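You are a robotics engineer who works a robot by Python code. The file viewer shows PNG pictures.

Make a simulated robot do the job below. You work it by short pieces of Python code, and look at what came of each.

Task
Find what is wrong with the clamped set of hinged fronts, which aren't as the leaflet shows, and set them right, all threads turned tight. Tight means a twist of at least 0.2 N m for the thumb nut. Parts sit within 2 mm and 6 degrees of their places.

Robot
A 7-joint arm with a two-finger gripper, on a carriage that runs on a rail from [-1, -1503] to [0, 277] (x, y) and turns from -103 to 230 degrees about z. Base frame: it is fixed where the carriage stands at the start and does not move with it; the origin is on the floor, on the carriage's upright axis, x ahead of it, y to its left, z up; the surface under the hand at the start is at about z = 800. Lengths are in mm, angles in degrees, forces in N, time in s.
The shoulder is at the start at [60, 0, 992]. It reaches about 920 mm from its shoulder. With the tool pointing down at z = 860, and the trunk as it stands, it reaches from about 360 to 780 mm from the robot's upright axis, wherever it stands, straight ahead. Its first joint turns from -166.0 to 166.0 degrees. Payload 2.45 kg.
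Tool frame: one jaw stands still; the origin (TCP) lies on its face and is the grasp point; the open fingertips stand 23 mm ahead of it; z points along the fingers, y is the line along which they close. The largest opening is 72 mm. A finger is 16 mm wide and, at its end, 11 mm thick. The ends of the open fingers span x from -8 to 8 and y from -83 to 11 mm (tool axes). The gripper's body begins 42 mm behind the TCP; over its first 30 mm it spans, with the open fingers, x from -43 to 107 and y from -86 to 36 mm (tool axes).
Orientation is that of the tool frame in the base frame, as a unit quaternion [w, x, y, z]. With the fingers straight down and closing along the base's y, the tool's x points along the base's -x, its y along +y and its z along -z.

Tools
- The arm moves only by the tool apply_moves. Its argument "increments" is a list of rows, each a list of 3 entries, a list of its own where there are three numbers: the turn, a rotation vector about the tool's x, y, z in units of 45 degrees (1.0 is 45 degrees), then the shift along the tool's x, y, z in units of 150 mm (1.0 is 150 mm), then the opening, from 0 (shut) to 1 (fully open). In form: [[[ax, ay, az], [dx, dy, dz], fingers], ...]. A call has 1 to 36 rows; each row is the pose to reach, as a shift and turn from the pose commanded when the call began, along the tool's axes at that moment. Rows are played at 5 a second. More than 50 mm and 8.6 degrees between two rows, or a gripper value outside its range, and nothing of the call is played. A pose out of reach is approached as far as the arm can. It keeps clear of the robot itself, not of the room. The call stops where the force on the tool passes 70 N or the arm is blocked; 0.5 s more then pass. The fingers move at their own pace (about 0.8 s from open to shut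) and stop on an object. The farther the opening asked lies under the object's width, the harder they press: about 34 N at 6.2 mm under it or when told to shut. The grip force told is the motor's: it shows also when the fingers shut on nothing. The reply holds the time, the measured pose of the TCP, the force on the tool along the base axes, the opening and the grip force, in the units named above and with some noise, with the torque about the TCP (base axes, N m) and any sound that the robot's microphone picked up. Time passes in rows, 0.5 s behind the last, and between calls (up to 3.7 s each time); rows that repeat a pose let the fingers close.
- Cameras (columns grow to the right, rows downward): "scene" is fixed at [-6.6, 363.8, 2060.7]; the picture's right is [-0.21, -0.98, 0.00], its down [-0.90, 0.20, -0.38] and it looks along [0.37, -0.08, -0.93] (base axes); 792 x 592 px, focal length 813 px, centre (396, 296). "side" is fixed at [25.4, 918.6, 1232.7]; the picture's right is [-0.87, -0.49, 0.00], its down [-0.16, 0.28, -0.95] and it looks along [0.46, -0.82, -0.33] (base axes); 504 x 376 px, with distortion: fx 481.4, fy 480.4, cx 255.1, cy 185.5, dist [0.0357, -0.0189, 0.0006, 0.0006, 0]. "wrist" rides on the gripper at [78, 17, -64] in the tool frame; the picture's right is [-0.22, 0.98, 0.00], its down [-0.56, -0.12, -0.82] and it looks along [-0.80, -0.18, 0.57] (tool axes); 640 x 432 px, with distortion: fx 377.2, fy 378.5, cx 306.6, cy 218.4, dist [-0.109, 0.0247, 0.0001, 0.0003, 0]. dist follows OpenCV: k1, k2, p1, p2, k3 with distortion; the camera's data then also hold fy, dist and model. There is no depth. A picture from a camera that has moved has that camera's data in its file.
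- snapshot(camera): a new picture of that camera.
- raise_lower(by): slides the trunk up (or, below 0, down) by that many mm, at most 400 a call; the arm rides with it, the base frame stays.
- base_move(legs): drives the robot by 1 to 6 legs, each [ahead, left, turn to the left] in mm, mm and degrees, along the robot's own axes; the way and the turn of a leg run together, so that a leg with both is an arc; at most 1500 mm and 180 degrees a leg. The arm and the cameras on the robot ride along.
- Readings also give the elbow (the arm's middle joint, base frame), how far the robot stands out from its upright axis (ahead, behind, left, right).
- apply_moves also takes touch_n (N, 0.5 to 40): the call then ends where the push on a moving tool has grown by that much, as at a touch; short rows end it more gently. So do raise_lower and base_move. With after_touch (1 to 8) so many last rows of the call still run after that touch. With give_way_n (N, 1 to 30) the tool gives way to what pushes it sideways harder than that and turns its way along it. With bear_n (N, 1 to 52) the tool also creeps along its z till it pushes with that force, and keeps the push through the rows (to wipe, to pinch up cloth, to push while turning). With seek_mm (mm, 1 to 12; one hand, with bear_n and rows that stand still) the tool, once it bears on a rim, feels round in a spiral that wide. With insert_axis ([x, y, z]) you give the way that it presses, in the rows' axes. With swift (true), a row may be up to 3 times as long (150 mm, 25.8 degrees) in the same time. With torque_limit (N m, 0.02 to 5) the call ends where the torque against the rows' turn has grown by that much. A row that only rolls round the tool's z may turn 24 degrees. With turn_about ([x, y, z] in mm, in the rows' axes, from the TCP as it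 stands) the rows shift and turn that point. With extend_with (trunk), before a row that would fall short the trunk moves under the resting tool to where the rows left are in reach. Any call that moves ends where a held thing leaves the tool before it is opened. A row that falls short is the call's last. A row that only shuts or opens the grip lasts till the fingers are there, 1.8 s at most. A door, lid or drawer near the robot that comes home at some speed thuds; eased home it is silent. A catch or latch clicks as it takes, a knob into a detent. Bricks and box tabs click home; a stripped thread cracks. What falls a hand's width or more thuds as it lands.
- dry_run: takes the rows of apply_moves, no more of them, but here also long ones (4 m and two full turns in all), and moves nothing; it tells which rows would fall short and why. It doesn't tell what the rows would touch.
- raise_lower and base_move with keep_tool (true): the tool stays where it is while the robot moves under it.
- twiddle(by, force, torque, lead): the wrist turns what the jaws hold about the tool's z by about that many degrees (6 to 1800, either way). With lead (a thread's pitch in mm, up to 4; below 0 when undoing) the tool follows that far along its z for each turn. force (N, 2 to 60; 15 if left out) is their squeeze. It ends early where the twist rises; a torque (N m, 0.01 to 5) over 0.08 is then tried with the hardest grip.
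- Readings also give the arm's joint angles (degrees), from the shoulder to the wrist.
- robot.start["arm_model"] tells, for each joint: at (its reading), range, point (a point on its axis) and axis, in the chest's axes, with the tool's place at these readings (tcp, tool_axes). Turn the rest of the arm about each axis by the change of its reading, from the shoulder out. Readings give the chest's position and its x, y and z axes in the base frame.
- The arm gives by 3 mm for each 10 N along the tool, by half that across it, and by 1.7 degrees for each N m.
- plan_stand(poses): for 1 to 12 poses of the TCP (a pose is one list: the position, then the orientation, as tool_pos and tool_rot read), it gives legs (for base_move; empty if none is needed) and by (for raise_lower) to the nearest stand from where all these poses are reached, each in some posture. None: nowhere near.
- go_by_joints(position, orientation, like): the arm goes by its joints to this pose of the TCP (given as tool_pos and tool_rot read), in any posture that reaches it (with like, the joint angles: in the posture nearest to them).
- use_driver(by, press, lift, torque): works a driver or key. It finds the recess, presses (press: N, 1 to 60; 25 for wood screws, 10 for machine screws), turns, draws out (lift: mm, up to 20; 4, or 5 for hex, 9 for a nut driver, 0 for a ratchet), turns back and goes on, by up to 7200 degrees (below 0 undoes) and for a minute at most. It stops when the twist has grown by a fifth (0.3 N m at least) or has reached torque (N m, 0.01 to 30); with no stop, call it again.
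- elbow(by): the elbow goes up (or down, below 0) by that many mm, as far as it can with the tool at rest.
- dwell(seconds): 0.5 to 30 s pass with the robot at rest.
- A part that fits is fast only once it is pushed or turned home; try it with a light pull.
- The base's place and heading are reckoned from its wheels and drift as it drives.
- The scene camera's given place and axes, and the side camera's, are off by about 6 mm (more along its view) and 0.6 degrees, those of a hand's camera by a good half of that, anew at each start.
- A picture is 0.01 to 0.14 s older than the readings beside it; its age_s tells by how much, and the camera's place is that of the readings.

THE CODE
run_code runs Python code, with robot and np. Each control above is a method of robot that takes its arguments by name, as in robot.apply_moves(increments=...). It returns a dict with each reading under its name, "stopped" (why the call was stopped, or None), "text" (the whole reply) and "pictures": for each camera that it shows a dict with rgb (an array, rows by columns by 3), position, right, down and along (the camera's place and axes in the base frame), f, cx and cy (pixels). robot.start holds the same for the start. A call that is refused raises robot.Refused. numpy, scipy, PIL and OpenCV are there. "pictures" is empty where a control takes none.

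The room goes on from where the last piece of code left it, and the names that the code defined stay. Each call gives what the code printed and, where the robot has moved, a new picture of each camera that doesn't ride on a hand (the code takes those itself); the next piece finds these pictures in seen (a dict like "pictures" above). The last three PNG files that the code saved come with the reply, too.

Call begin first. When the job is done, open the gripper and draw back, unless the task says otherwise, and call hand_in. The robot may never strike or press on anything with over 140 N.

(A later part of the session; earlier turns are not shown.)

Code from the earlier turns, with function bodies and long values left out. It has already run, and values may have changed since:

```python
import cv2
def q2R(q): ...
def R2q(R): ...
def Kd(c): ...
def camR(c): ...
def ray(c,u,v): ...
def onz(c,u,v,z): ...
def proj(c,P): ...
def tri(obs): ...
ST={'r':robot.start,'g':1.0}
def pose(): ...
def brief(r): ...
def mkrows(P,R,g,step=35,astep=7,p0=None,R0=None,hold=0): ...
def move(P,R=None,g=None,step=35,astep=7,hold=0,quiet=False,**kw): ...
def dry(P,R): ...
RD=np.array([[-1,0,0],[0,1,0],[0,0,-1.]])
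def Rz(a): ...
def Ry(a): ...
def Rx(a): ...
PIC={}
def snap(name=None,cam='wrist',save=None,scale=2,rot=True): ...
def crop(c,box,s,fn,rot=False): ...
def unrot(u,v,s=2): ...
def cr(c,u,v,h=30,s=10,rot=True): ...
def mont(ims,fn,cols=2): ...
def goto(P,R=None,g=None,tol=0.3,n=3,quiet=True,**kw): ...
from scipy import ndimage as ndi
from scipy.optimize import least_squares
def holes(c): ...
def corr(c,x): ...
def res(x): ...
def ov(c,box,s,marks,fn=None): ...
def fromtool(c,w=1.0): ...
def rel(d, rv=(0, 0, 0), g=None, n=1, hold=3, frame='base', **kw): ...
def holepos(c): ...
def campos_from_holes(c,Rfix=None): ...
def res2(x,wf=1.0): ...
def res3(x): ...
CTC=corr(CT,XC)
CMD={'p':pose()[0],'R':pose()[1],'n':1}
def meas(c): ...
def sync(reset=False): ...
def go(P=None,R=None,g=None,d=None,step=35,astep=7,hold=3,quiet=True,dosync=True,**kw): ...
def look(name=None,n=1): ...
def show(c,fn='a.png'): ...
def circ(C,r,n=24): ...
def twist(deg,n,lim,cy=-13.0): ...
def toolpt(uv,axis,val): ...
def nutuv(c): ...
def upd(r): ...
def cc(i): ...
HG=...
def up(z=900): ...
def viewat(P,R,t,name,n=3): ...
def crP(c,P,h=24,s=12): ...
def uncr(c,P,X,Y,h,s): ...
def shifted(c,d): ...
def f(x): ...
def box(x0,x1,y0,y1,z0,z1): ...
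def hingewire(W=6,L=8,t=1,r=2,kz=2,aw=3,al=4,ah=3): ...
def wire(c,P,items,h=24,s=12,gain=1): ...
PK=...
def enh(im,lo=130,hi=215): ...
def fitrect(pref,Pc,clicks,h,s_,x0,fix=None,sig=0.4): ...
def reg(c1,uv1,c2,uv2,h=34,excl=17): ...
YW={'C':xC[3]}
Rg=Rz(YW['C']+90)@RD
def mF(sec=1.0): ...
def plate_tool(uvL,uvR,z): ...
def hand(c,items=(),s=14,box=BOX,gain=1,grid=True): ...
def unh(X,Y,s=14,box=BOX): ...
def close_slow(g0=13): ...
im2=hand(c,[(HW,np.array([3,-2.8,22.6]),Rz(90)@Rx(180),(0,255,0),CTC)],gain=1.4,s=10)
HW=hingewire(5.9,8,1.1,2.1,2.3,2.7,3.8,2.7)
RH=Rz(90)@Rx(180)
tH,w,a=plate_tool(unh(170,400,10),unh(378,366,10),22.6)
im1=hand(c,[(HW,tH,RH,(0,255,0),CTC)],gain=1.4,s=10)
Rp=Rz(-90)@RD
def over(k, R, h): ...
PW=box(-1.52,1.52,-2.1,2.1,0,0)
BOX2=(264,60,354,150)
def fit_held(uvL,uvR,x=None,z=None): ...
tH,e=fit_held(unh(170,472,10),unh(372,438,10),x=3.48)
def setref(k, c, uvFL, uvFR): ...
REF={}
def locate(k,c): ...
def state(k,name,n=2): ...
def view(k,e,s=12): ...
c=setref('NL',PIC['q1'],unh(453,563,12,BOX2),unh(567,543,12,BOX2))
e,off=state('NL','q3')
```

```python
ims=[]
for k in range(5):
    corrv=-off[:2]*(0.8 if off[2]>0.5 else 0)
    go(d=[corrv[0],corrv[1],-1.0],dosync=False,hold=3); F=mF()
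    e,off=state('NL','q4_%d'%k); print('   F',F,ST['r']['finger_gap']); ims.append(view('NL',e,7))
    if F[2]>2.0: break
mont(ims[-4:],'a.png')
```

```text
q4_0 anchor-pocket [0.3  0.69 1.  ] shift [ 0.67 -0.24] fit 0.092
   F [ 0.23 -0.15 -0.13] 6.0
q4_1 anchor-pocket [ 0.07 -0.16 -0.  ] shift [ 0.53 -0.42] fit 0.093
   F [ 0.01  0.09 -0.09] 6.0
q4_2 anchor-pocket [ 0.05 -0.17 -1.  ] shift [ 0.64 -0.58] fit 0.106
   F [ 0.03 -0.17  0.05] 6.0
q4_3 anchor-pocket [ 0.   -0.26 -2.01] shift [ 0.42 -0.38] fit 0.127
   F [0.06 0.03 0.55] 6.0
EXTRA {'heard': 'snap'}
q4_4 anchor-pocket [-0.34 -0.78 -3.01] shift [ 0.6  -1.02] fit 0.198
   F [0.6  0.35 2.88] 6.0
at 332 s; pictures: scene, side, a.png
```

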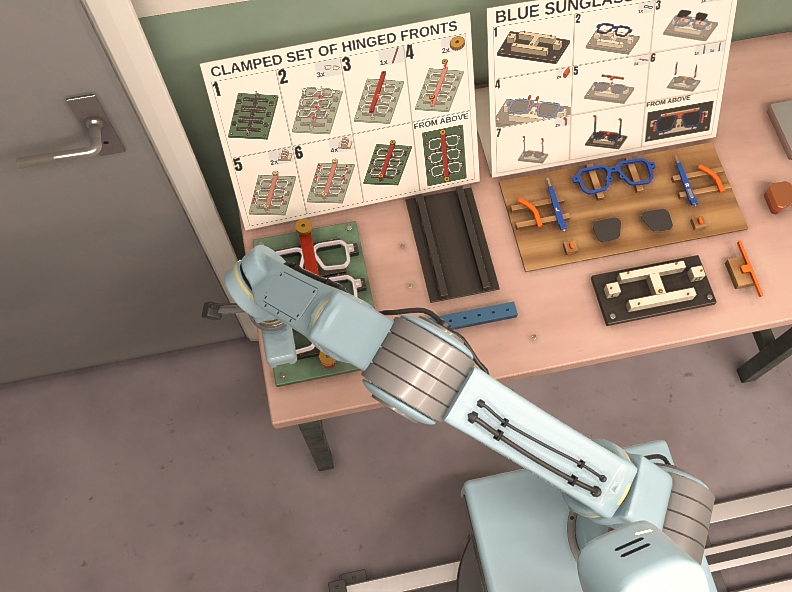

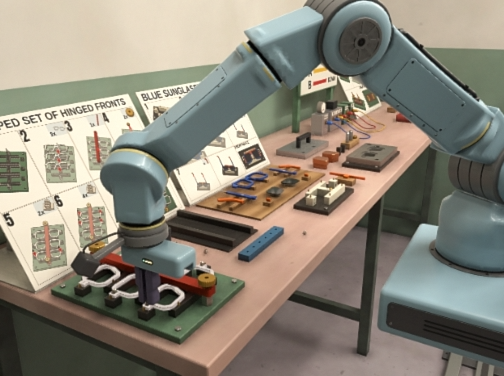

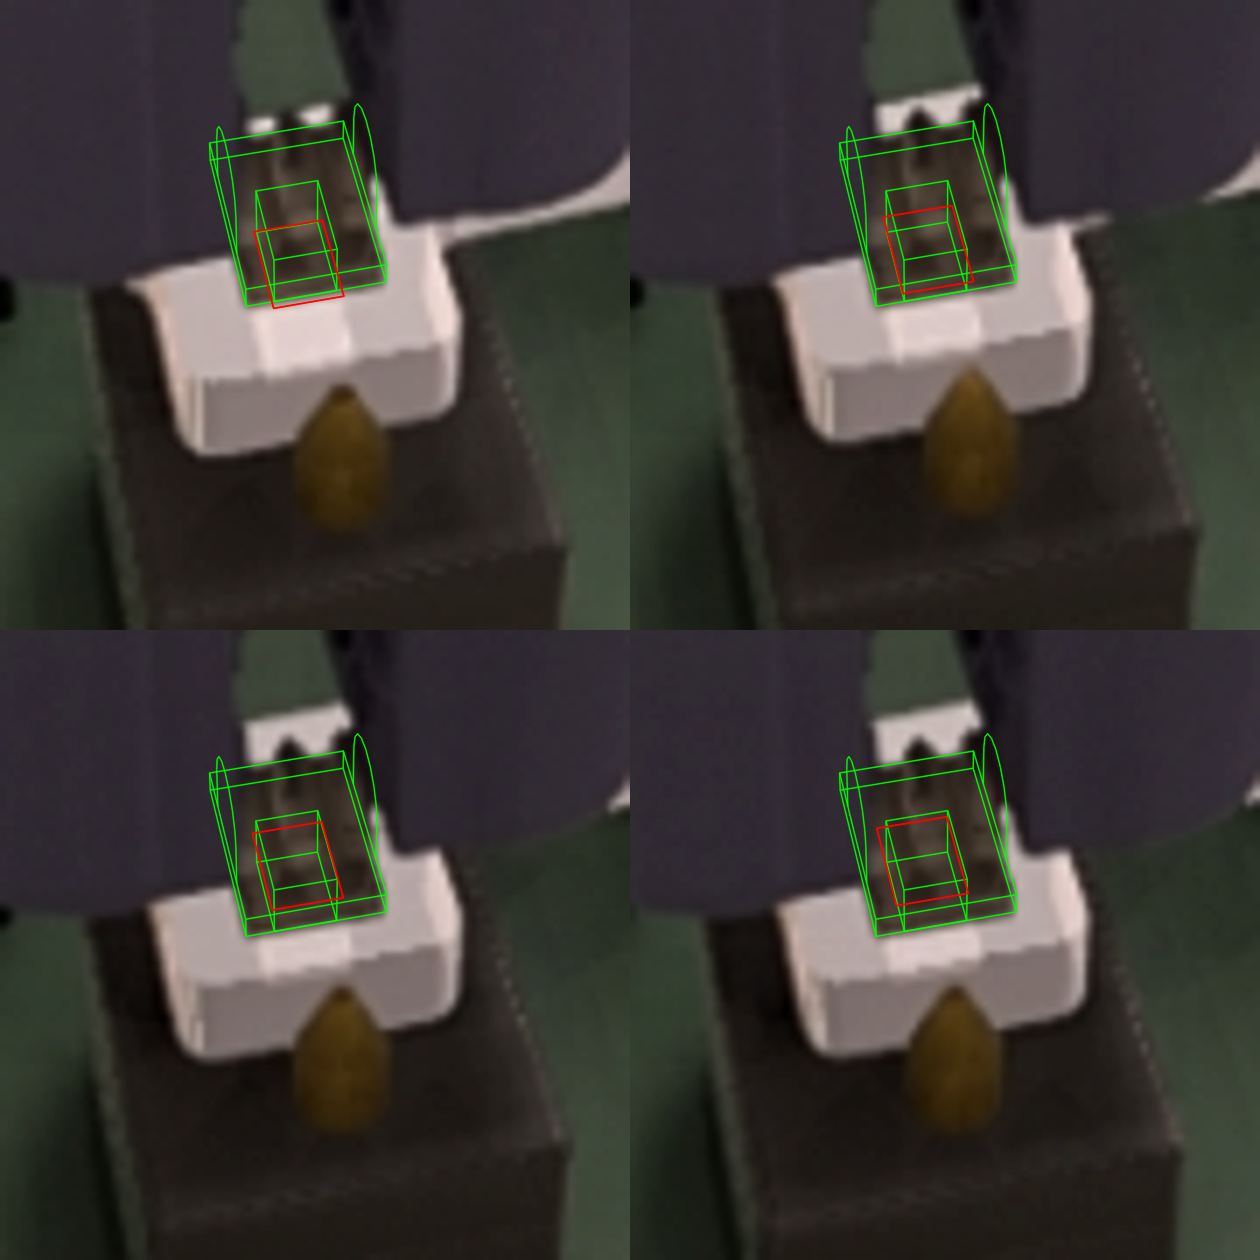

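```python
go(d=[0,0,-1.0],dosync=False); print('push',mF())
go(d=[0,0,1.8],dosync=False); print('neutral',mF())
go(d=[0,0,0.9],dosync=False); print('pull',mF())
go(d=[0,0,-1.5],dosync=False); print('back',mF())
def release():
    go(g=11/72,hold=4,dosync=False)
    go(d=CMD['R']@np.array([0,1.5,0]),dosync=False)
    go(d=[0,0,12],step=4)
release()
go(g=0.4)
c=viewat(PK['NL'],Rp,(15,-10,42),'NLs0')
mont([crP(c,PK['NL'],24,12),crP(PIC['ML0'],PK['ML'],24,12)],'a.png')
```

```text
push [ 0.05 -0.52  4.54]
neutral [ 0.68 -0.11  2.61]
pull [-0.17 -0.16  0.06]
back [ 0.46 -0.02  2.5 ]
at 345 s; pictures: scene, side, a.png
```

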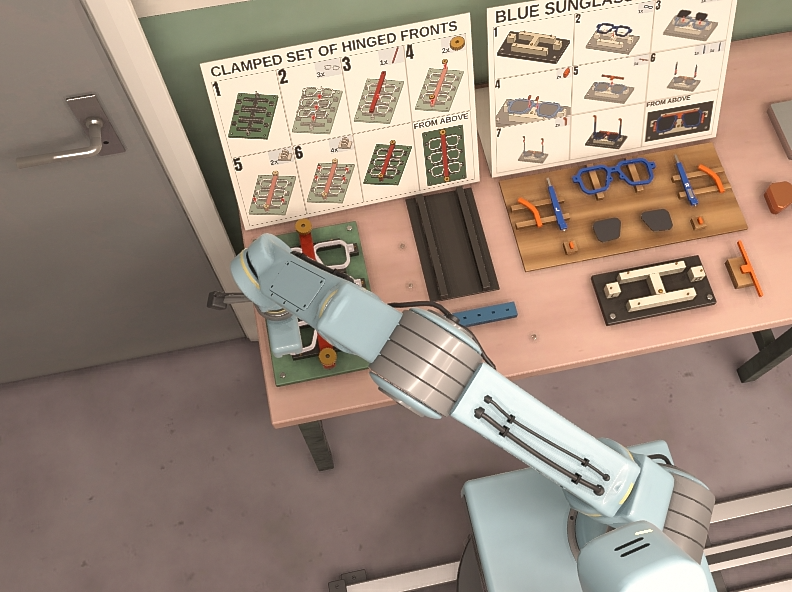

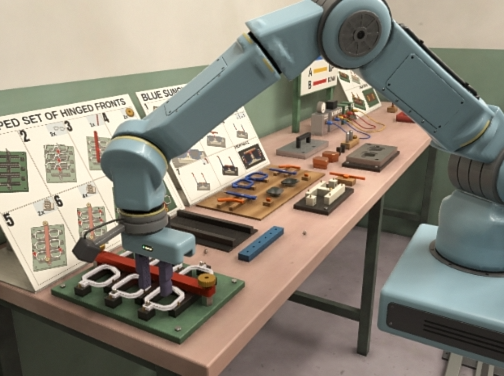

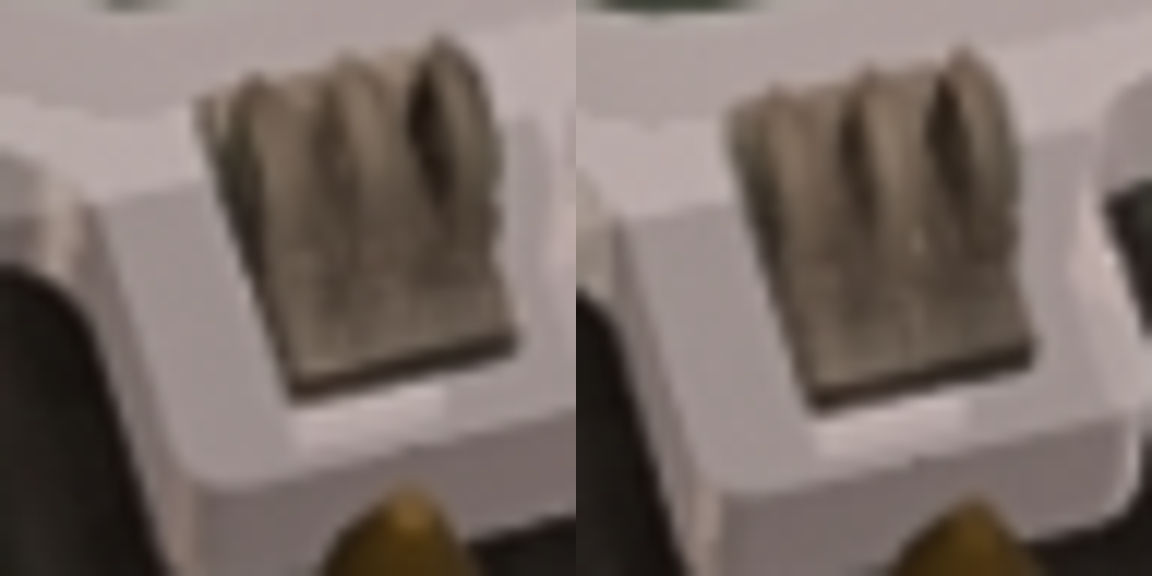

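```python
ims=[];ims2=[]
c=viewat(PK['NL'],Rz(-45)@RD,(15,-10,42),'NLs1'); c=viewat(PK['NL'],RD,(15,-10,42),'NLs2')
PK['ML']=np.array([530.0,449.2,830.05])
mont([crP(PIC['NLs%d'%i],PK['NL'],24,9) for i in range(3)]+[crP(PIC['ML%d'%i],PK['ML'],24,9) for i in range(3)],'a.png',3)
PK['FL']=np.array([596,449.2,830.05]);PK['FR']=np.array([596,309,830.05]);PK['MR']=np.array([530,309,830.05]);PK['NR']=np.array([464,309,830.05])
viewat(PK['FL'],Rz(-90)@RD,(15,-10,42),'FL0')
up(900); go([590,330,900],Rz(20)@RD,hold=0)
for k in ('FR','MR','NR'): viewat(PK[k],Rz(90)@RD,(15,-10,42),k+'0')
mont([wire(PIC[k+'0'],PK[k],[(PW,PK[k],np.eye(3),(255,0,0))],28,11) for k in ('FL','FR','MR','NR')],'b.png',2)
```

```text
at 363 s; pictures: scene, side, a.png, b.png
```

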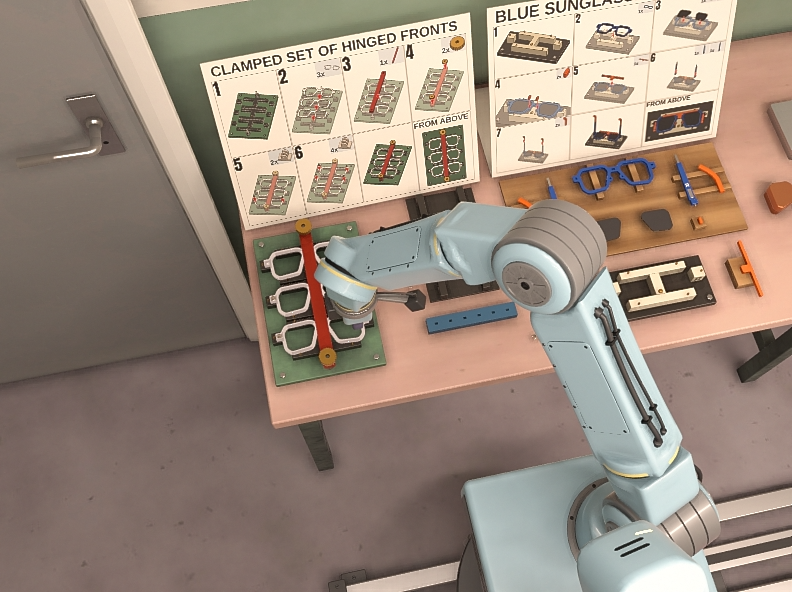

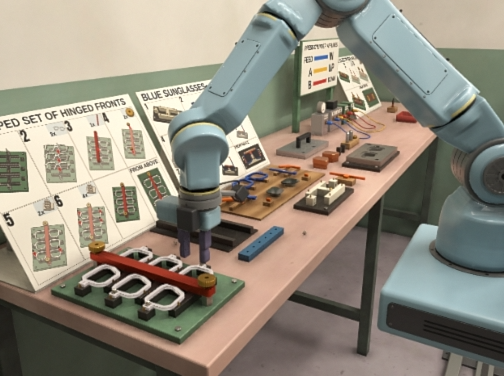

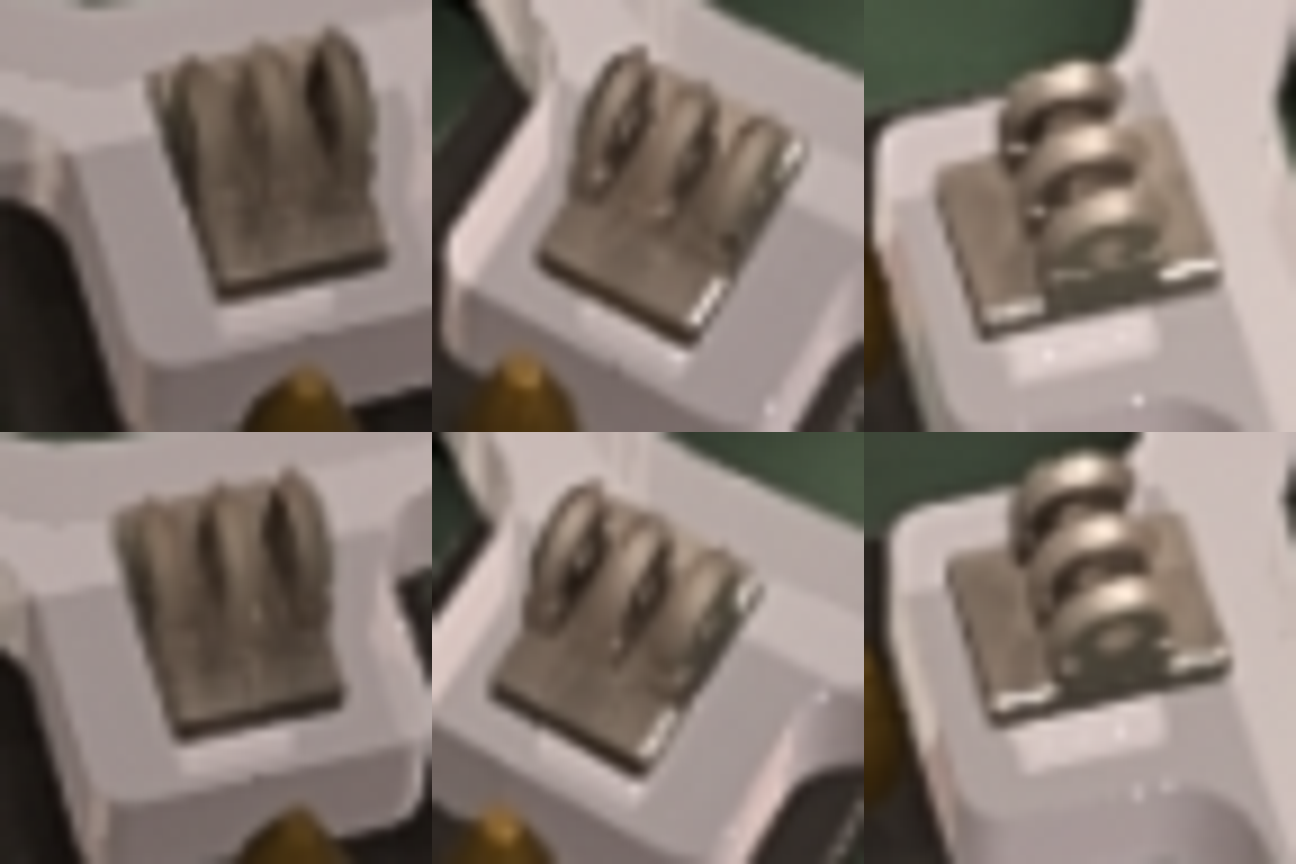

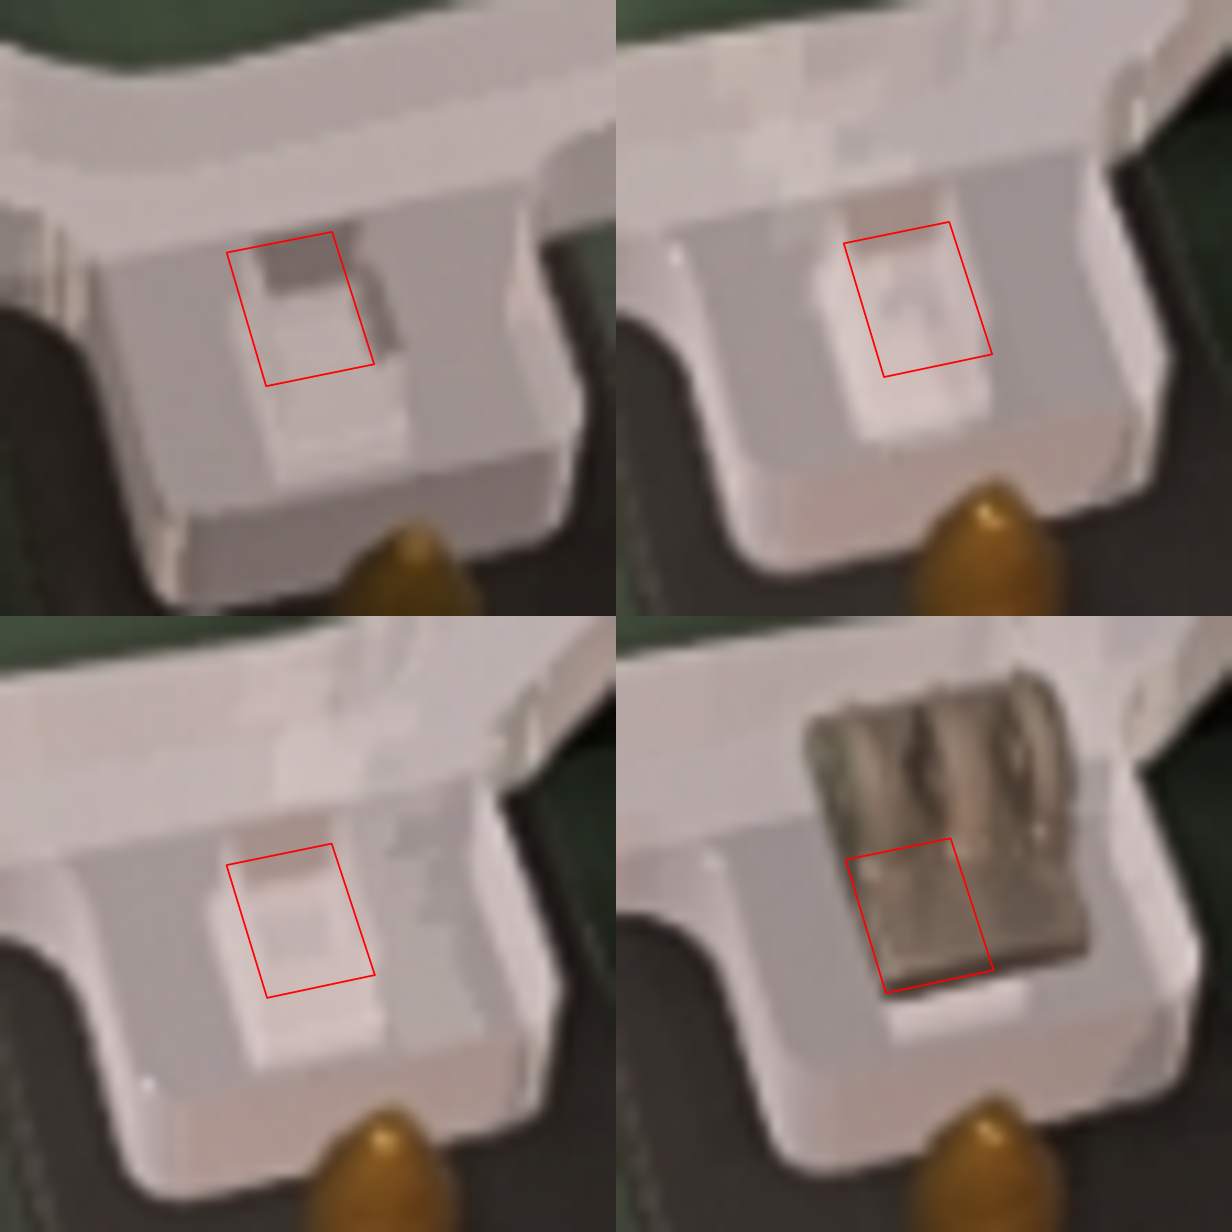

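```python
for k,cl in (('FL',((252,245),(355,222))),('FR',((222,207),(329,184))),('MR',((227,222),(332,199)))):
    c=PIC[k+'0']; sg=1 if k[1]=='L' else -1
    m=np.mean([onz(c,*uncr(c,PK[k],X,Y,28,11),830.05) for X,Y in cl],0)+[0,sg*2.1,0]
    print(k,m); PK[k]=m
up(890)
ims=[]
for k in 'AB':
    HG[k][2]=804.3
    for i,yaw in enumerate((60,0,-60) if k=='A' else (-60,0,60)):
        c=viewat(HG[k],Rz(yaw)@RD,(17,-10,50),'%s%d'%(k,i)); ims.append(crP(c,HG[k],22,10))
up(890); HG['D'][2]=804.3
go([400,60,890],Rz(60)@RD,hold=0)
for i,yaw in enumerate((60,0,-60)):
    c=viewat(HG['D'],Rz(yaw)@RD,(15,-10,42),'D%d'%i); ims.append(crP(c,HG['D'],22,10))
mont(ims,'a.png',3)
```

```text
FL [595.26 449.1  830.05]
FR [596.19 310.15 830.05]
MR [530.26 309.84 830.05]
at 388 s; pictures: scene, side, a.png
```

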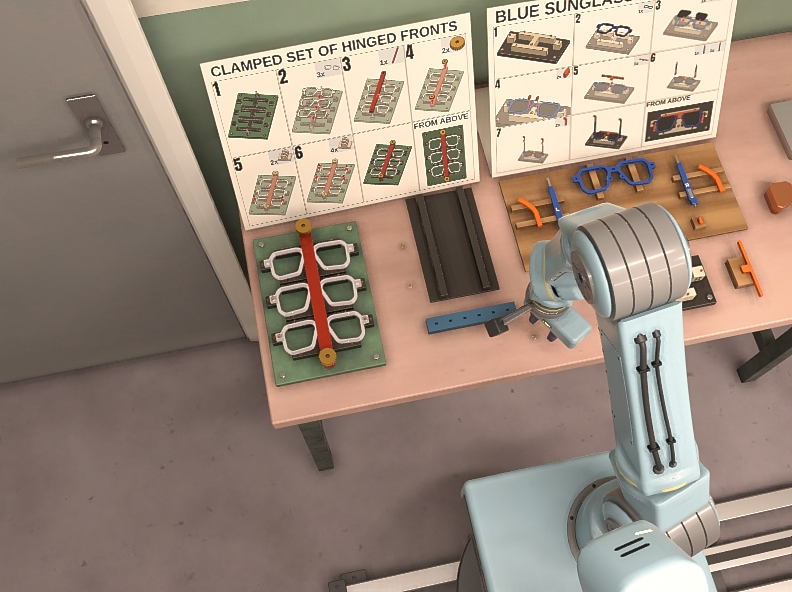

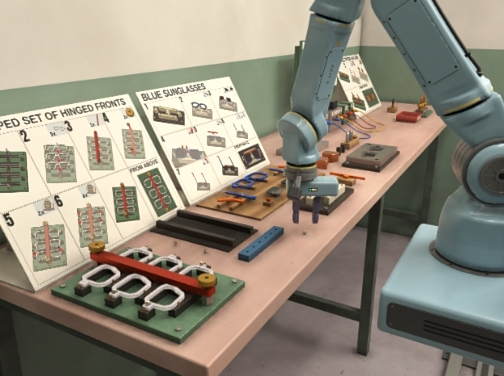

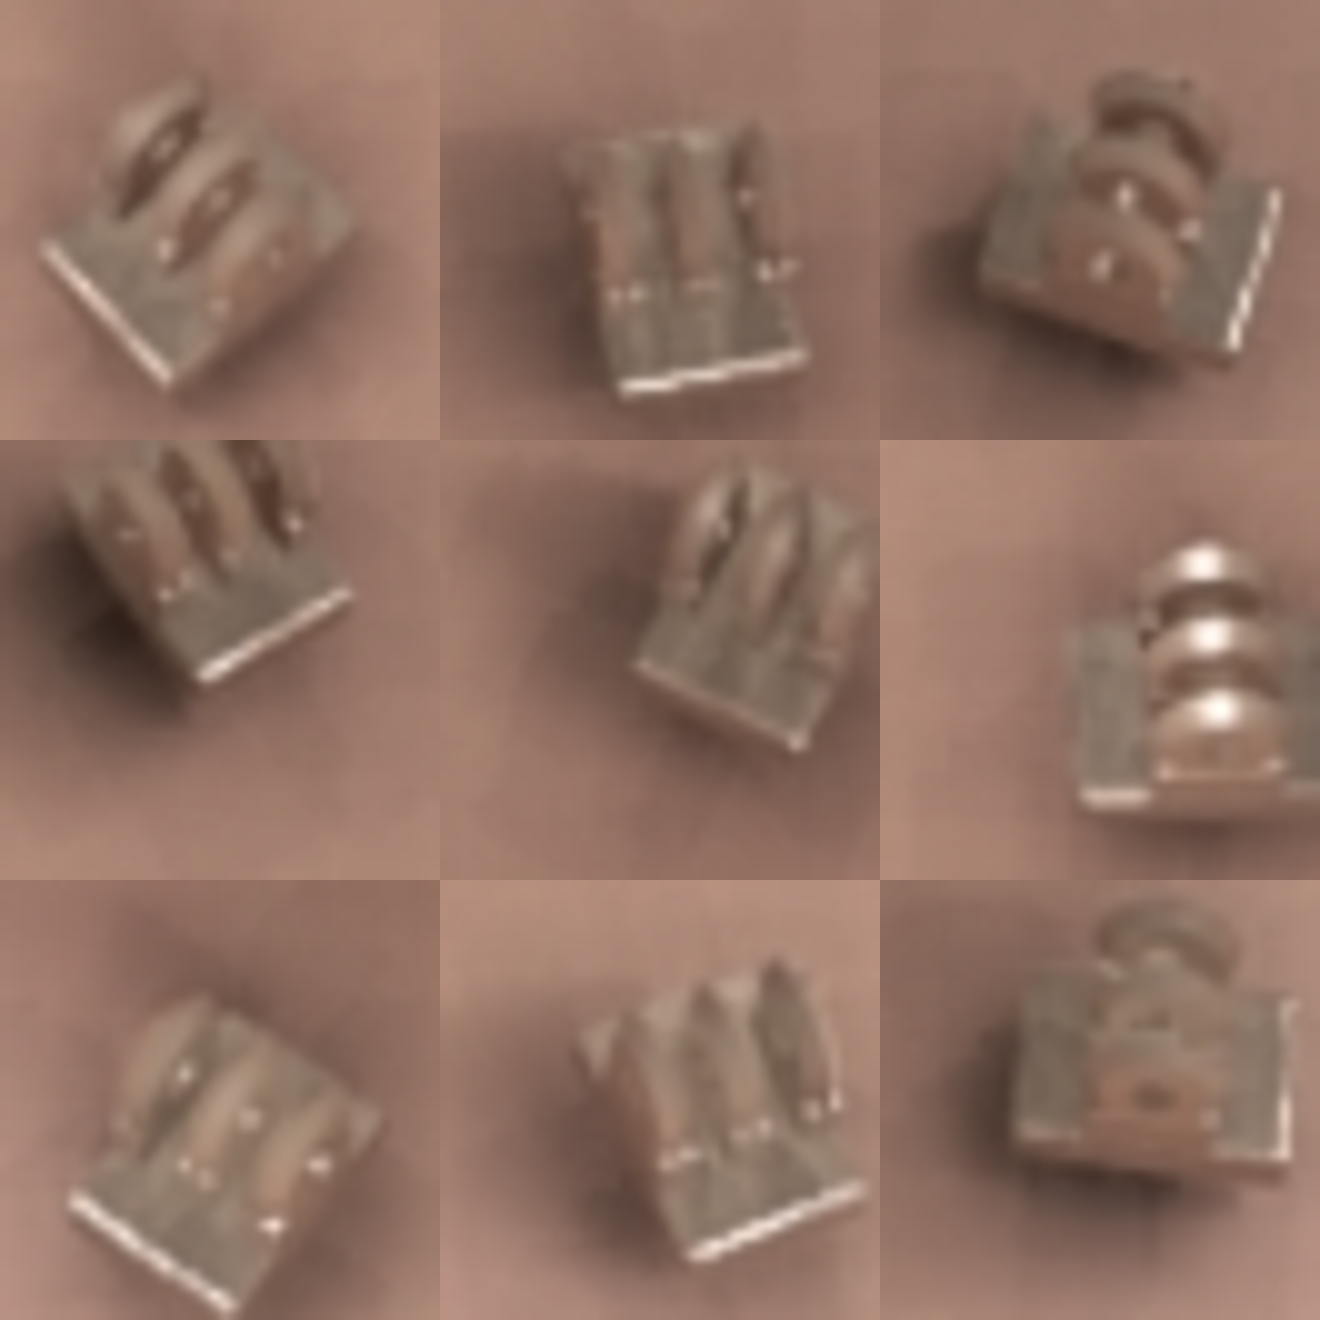

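```python
cl={'A':{0:[(1,1,42,243),(-1,1,170,382),(-1,-1,357,220)],1:[(1,1,182,390),(-1,1,367,355),(1,-1,120,152)],2:[(1,1,355,350),(-1,1,398,190),(1,-1,100,278)]},
'B':{0:[(1,1,200,240),(-1,1,350,152),(1,-1,62,45)],1:[(1,1,200,222),(-1,1,360,305)],2:[(1,1,192,188),(-1,1,202,357)]},
'D':{0:[(1,1,70,318),(-1,1,235,430),(-1,-1,380,232)],1:[(1,1,252,378),(-1,1,425,305),(1,-1,137,155)],2:[(1,1,407,278),(-1,1,413,120),(1,-1,135,255)]}}
new={}
for k in 'ABD':
    x=fitrect(k,HG[k],cl[k],22,10,[*HG[k],90,5.8,8],fix={2:(804.3,0.3)},sig=0.5); new[k]=x
for k in 'ABD': HG[k]=new[k][:3].copy(); YW[k]=new[k][3]
def approach(k):
    Rg=Rz(YW[k]-90)@RD
    up(880)
    go(HG[k]-Rg@[3,-6.3,75],Rg,g=13/72,hold=2)
    go(HG[k]-Rg@[3,-6.3,31],Rg,hold=4)
    c=look(k+'a',3); return Rg,c
Rg,c=approach('D')
BOX3=(256,66,336,146)
def tool_of(P): return CMD['R'].T@(P-CMD['p'])
print(tool_of(HG['D']))
hand(c,[(HW,tool_of(HG['D']),RH,(0,255,0),CTC)],gain=1.3,s=12,box=BOX3).save('a.png')
```

```text
A [518.52 221.57 804.26  88.65   5.79   8.  ] cost 1.8 shifts [-0.29  0.06 -0.12  0.14  0.25  0.03  0.15 -0.3   0.19]
B [592.94 220.14 804.33  48.65   5.6    7.93] cost 1.1 shifts [-0.16 -0.03 -0.04  0.13  0.29  0.03  0.02 -0.26 -0.06]
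D [387.73  43.38 804.33 100.11   5.72   8.04] cost 1.7 shifts [-0.07  0.05 -0.   -0.2  -0.01 -0.09  0.27 -0.03  0.01]
[ 2.97 -6.19 30.92]
at 392 s; pictures: scene, side, a.png
```

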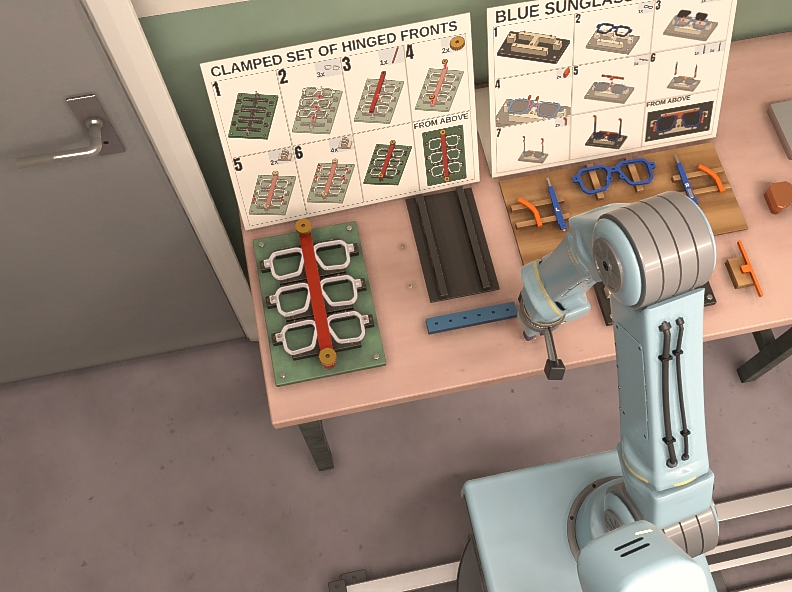

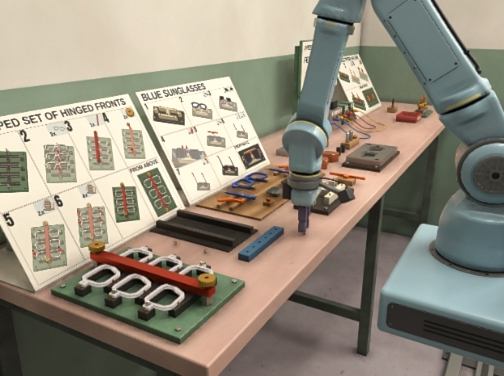

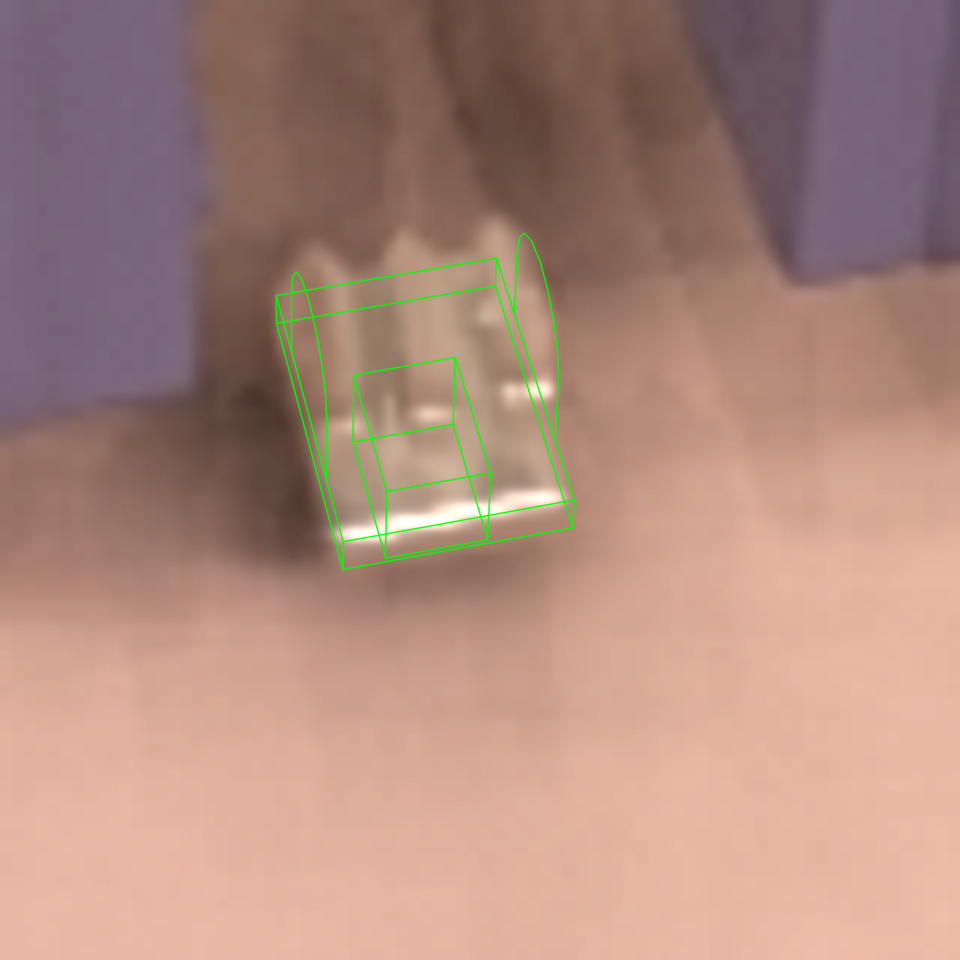

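```python
t,w,a=plate_tool(unh(333,535,12,BOX3),unh(565,495,12,BOX3),30.9); print(t,w,a)
go(d=Rg@[t[0]-3,t[1]+5.0,30.9-22.6],step=3,dosync=False)
go(d=Rg@[0,-1.9,0],dosync=False)
c=look('Db',3); hand(c,[(HW,np.array([3,-2.8,22.6]),RH,(0,255,0),CTC)],gain=1.3).save('a.png'); print(mF())
```

```text
[ 2.77 -6.   30.9 ] 5.907944022224749 0.5279030753378113
[ 0.1  -0.2   0.09]
at 396 s; pictures: scene, side, a.png
```

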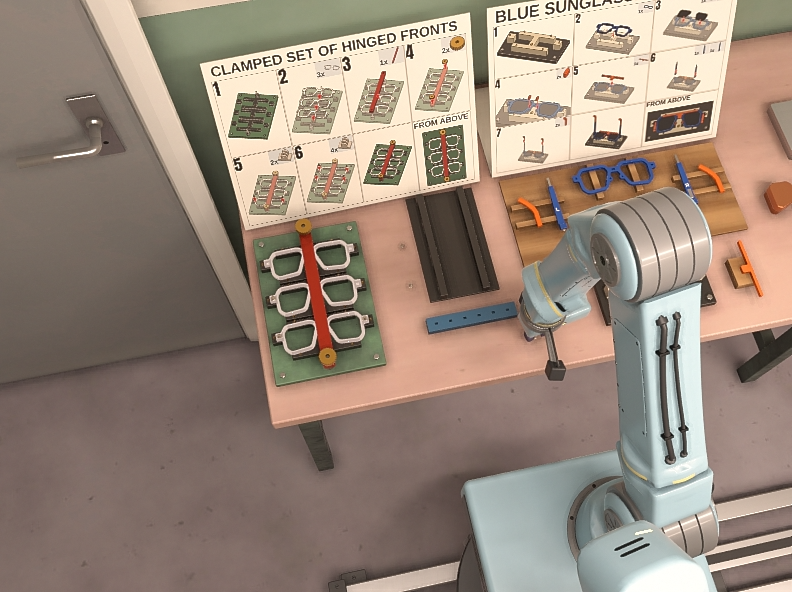

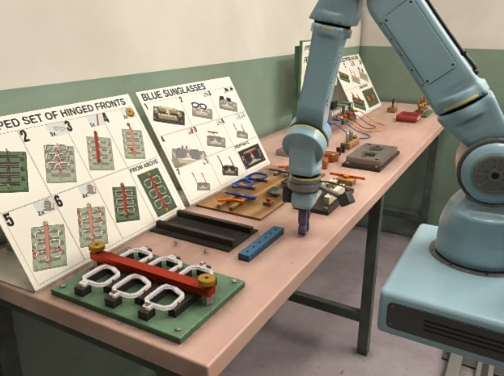

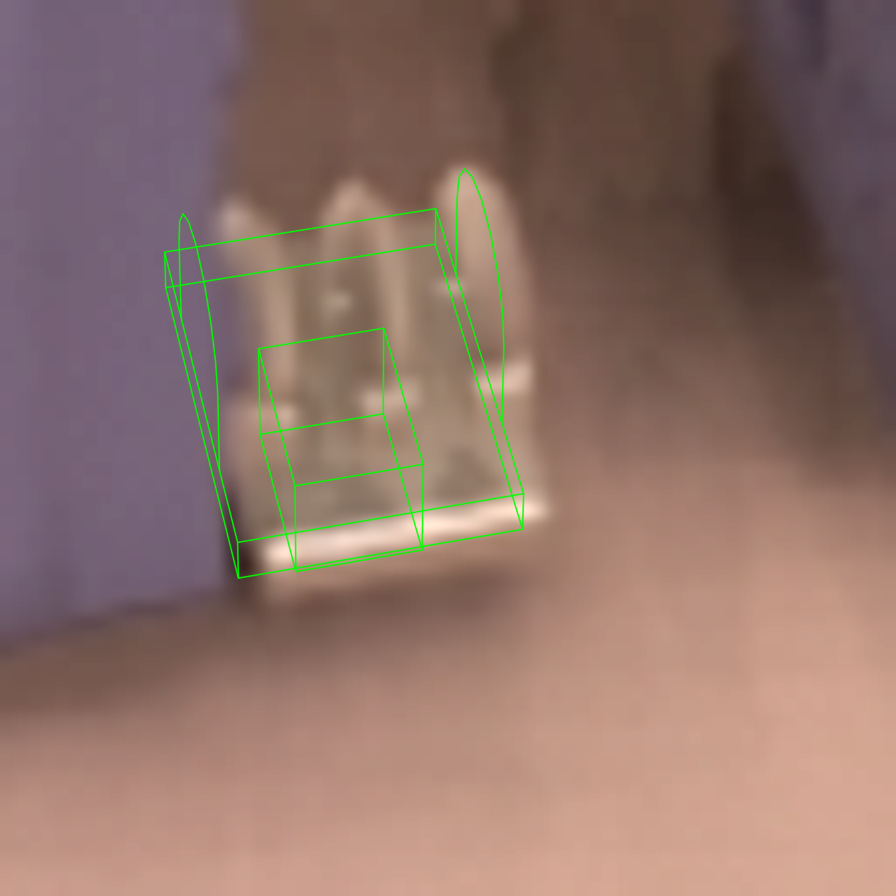

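```python
def lift_watch(tag):
    W=[(HW,np.array([3,-2.8,22.6]),RH,(0,255,0),CTC)]
    c=look(tag+'c',2); ims=[hand(c,W,gain=1.3,s=7)]
    for i,dz in enumerate((1,1,1,2,7)):
        go(d=[0,0,dz],step=0.3 if dz<3 else 1,dosync=False); F=mF(0.6); c=look(tag+'l%d'%i,2); ims.append(hand(c,W,gain=1.3,s=7)); print(dz,F,ST['r']['finger_gap'],ST['r']['gripper_force'])
    mont(ims,'a.png',3)
close_slow(); lift_watch('D')
```

```text
t 400.0 pos [390.1, 46.7, 826.7] rot [0.001, -0.087, 0.996, 0.0] F [0.2, 0.7, -0.4] T [0.04, -0.03, 0.01] gap 6.3 gf 33.0 stop None
1 [0.18 0.01 0.  ] 6.3 32.9
1 [-0.02 -0.27  0.15] 6.3 33.4
1 [-0.35  0.08 -0.02] 6.3 33.1
2 [ 0.19  0.07 -0.26] 6.3 33.6
7 [ 0.27  0.14 -0.13] 6.3 33.7
at 412 s; pictures: scene, side, a.png
```

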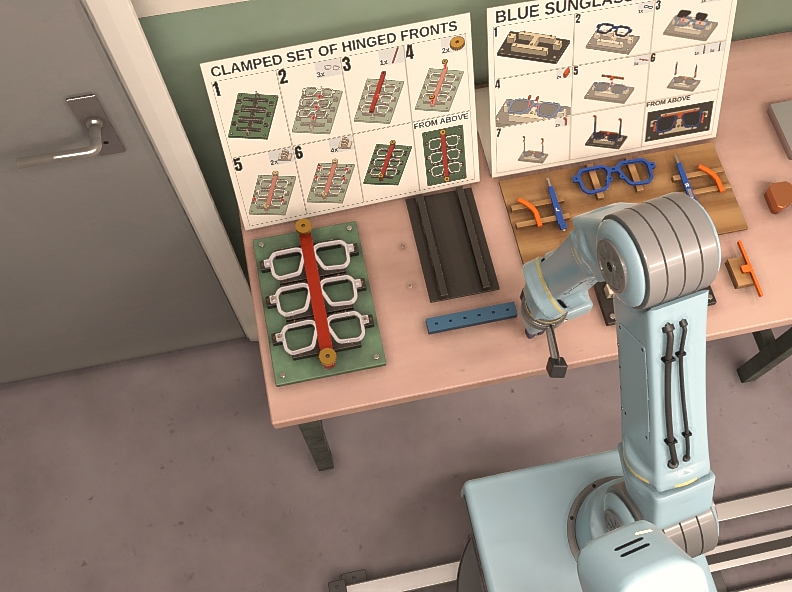

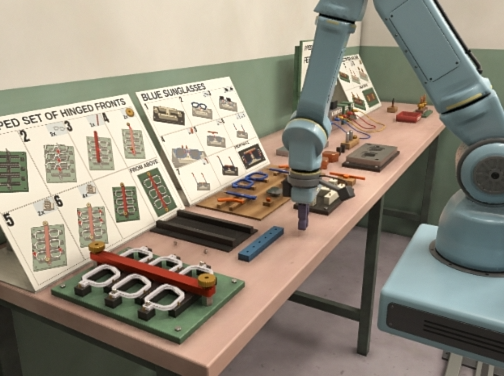

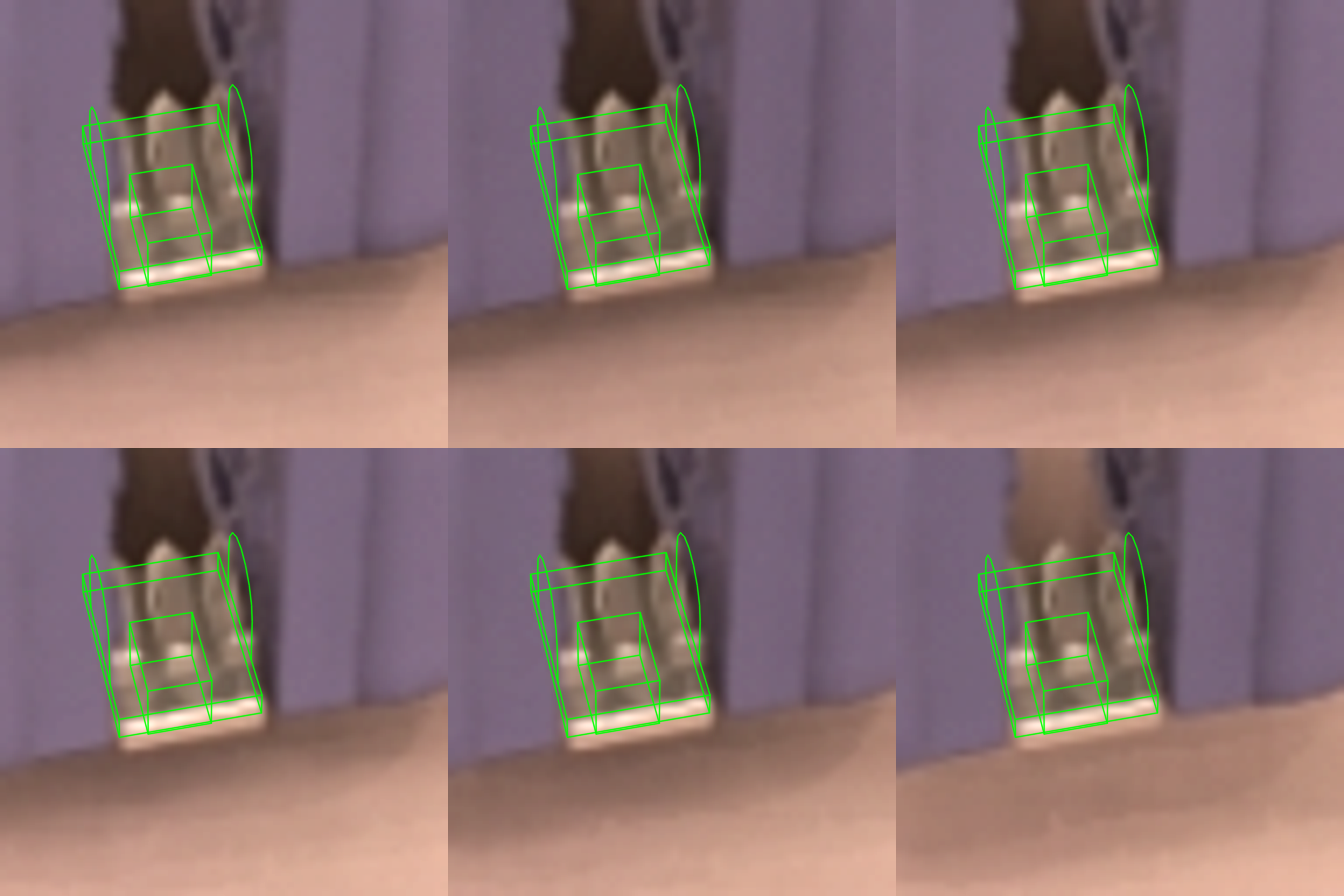

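```python
tH,e=fit_held(unh(120,281,7),unh(265,256,7),z=22.6); print(tH,e)
def carry(k):
    Rp=Rz(-90 if k[1]=='L' else 90)@RD
    go(d=[0,0,20],step=4,hold=0); p=CMD['p'].copy(); p[2]=900; go(p,step=12,hold=0)
    P=over(k,Rp,30); go([P[0],P[1],900],Rp,step=20,astep=5,hold=2)
    go(over(k,Rp,20),Rp,hold=3,step=10)
    go(over(k,Rp,7),Rp,hold=4,step=4,quiet=False)
    c=look(k+'r',4); view(k,c).save('a.png'); return c
c=carry('MR')
```

```text
[ 3.51 -2.79 22.6 ] [-0.11  0.03  0.11 -0.03 -0.  ]
t 421.8 pos [527.7, 313.0, 862.6] rot [0.0, -0.707, 0.707, 0.0] F [-0.4, -0.3, 0.3] T [-0.01, 0.02, 0.02] gap 6.3 gf 33.7 stop None
at 422 s; pictures: scene, side, a.png
```

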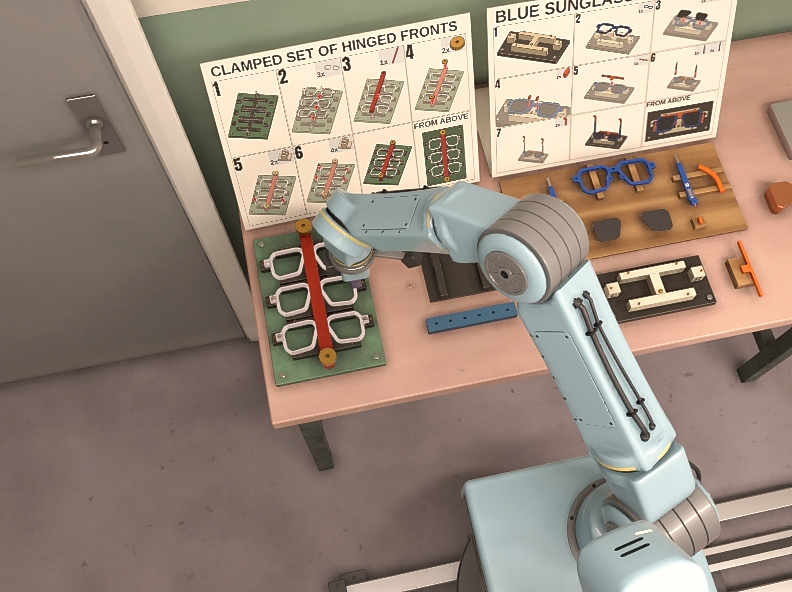

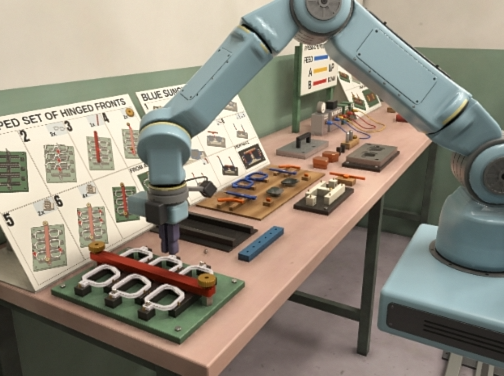

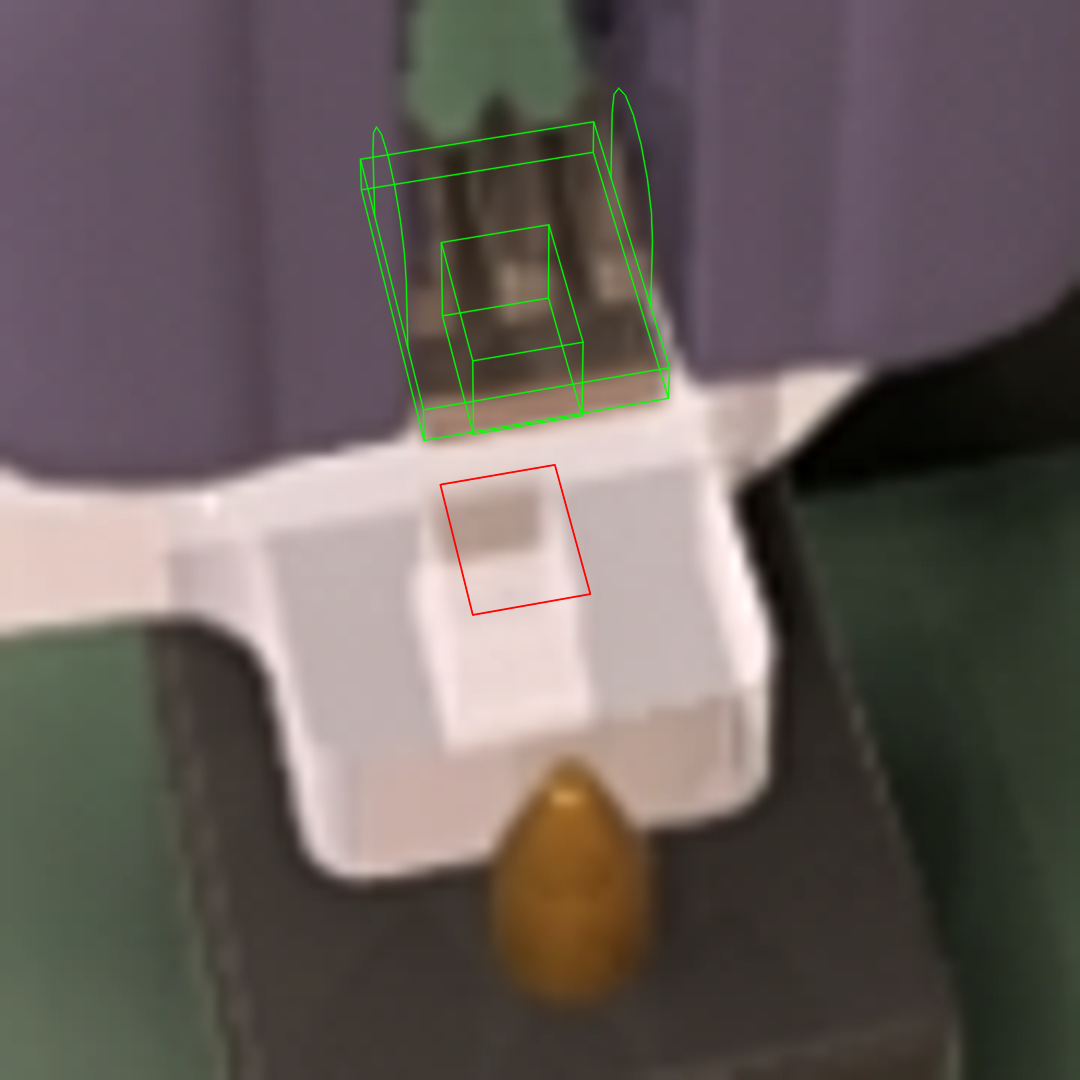

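```python
def insert(k,FLc,FRc):
    setref(k,PIC[k+'r'],unh(*FLc,12,BOX2),unh(*FRc,12,BOX2))
    e,off=state(k,k+'s')
    go(d=[-off[0],-off[1],3.0-off[2]],step=3,dosync=False,hold=4)
    e,off=state(k,k+'s'); ims=[view(k,e,7)]
    for i in range(8):
        corrv=-off[:2]*(0.7 if off[2]>0.5 else 0)
        go(d=[corrv[0],corrv[1],-1.0],dosync=False,hold=3); heard=ST['r'].get('heard'); F=mF()
        e,off=state(k,k+'s%d'%i); print('   F',F,ST['r']['finger_gap']); ims.append(view(k,e,7))
        if F[2]>2.0 or heard: break
    mont(ims[-4:],'a.png'); return e,off
e,off=insert('MR',(424,504),(539,484))
```

```text
ref shift [0.53 0.54] [ 0.    0.01 -0.   -0.01]
MRs anchor-pocket [0.42 0.32 7.03] shift [0.54 0.59] fit 0.007
MRs anchor-pocket [0.5  0.36 3.  ] shift [0.73 0.81] fit 0.096
MRs0 anchor-pocket [-0.42  0.59  2.  ] shift [0.57 1.28] fit 0.12
   F [-0.1  -0.03  0.05] 6.3
MRs1 anchor-pocket [ 0.32 -0.52  1.01] shift [0.74 0.66] fit 0.148
   F [-0.01  0.2  -0.38] 6.3
MRs2 anchor-pocket [-0.2  -0.64 -0.  ] shift [0.64 0.32] fit 0.194
   F [-0.25 -0.16  0.14] 6.3
MRs3 anchor-pocket [-0.21 -0.62 -1.  ] shift [0.83 0.02] fit 0.203
   F [ 0.08  0.13 -0.22] 6.3
MRs4 anchor-pocket [-0.14 -0.09 -2.  ] shift [0.91 0.56] fit 0.21
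   F [-0.13 -0.12  2.41] 6.3
at 433 s; pictures: scene, side, a.png
```

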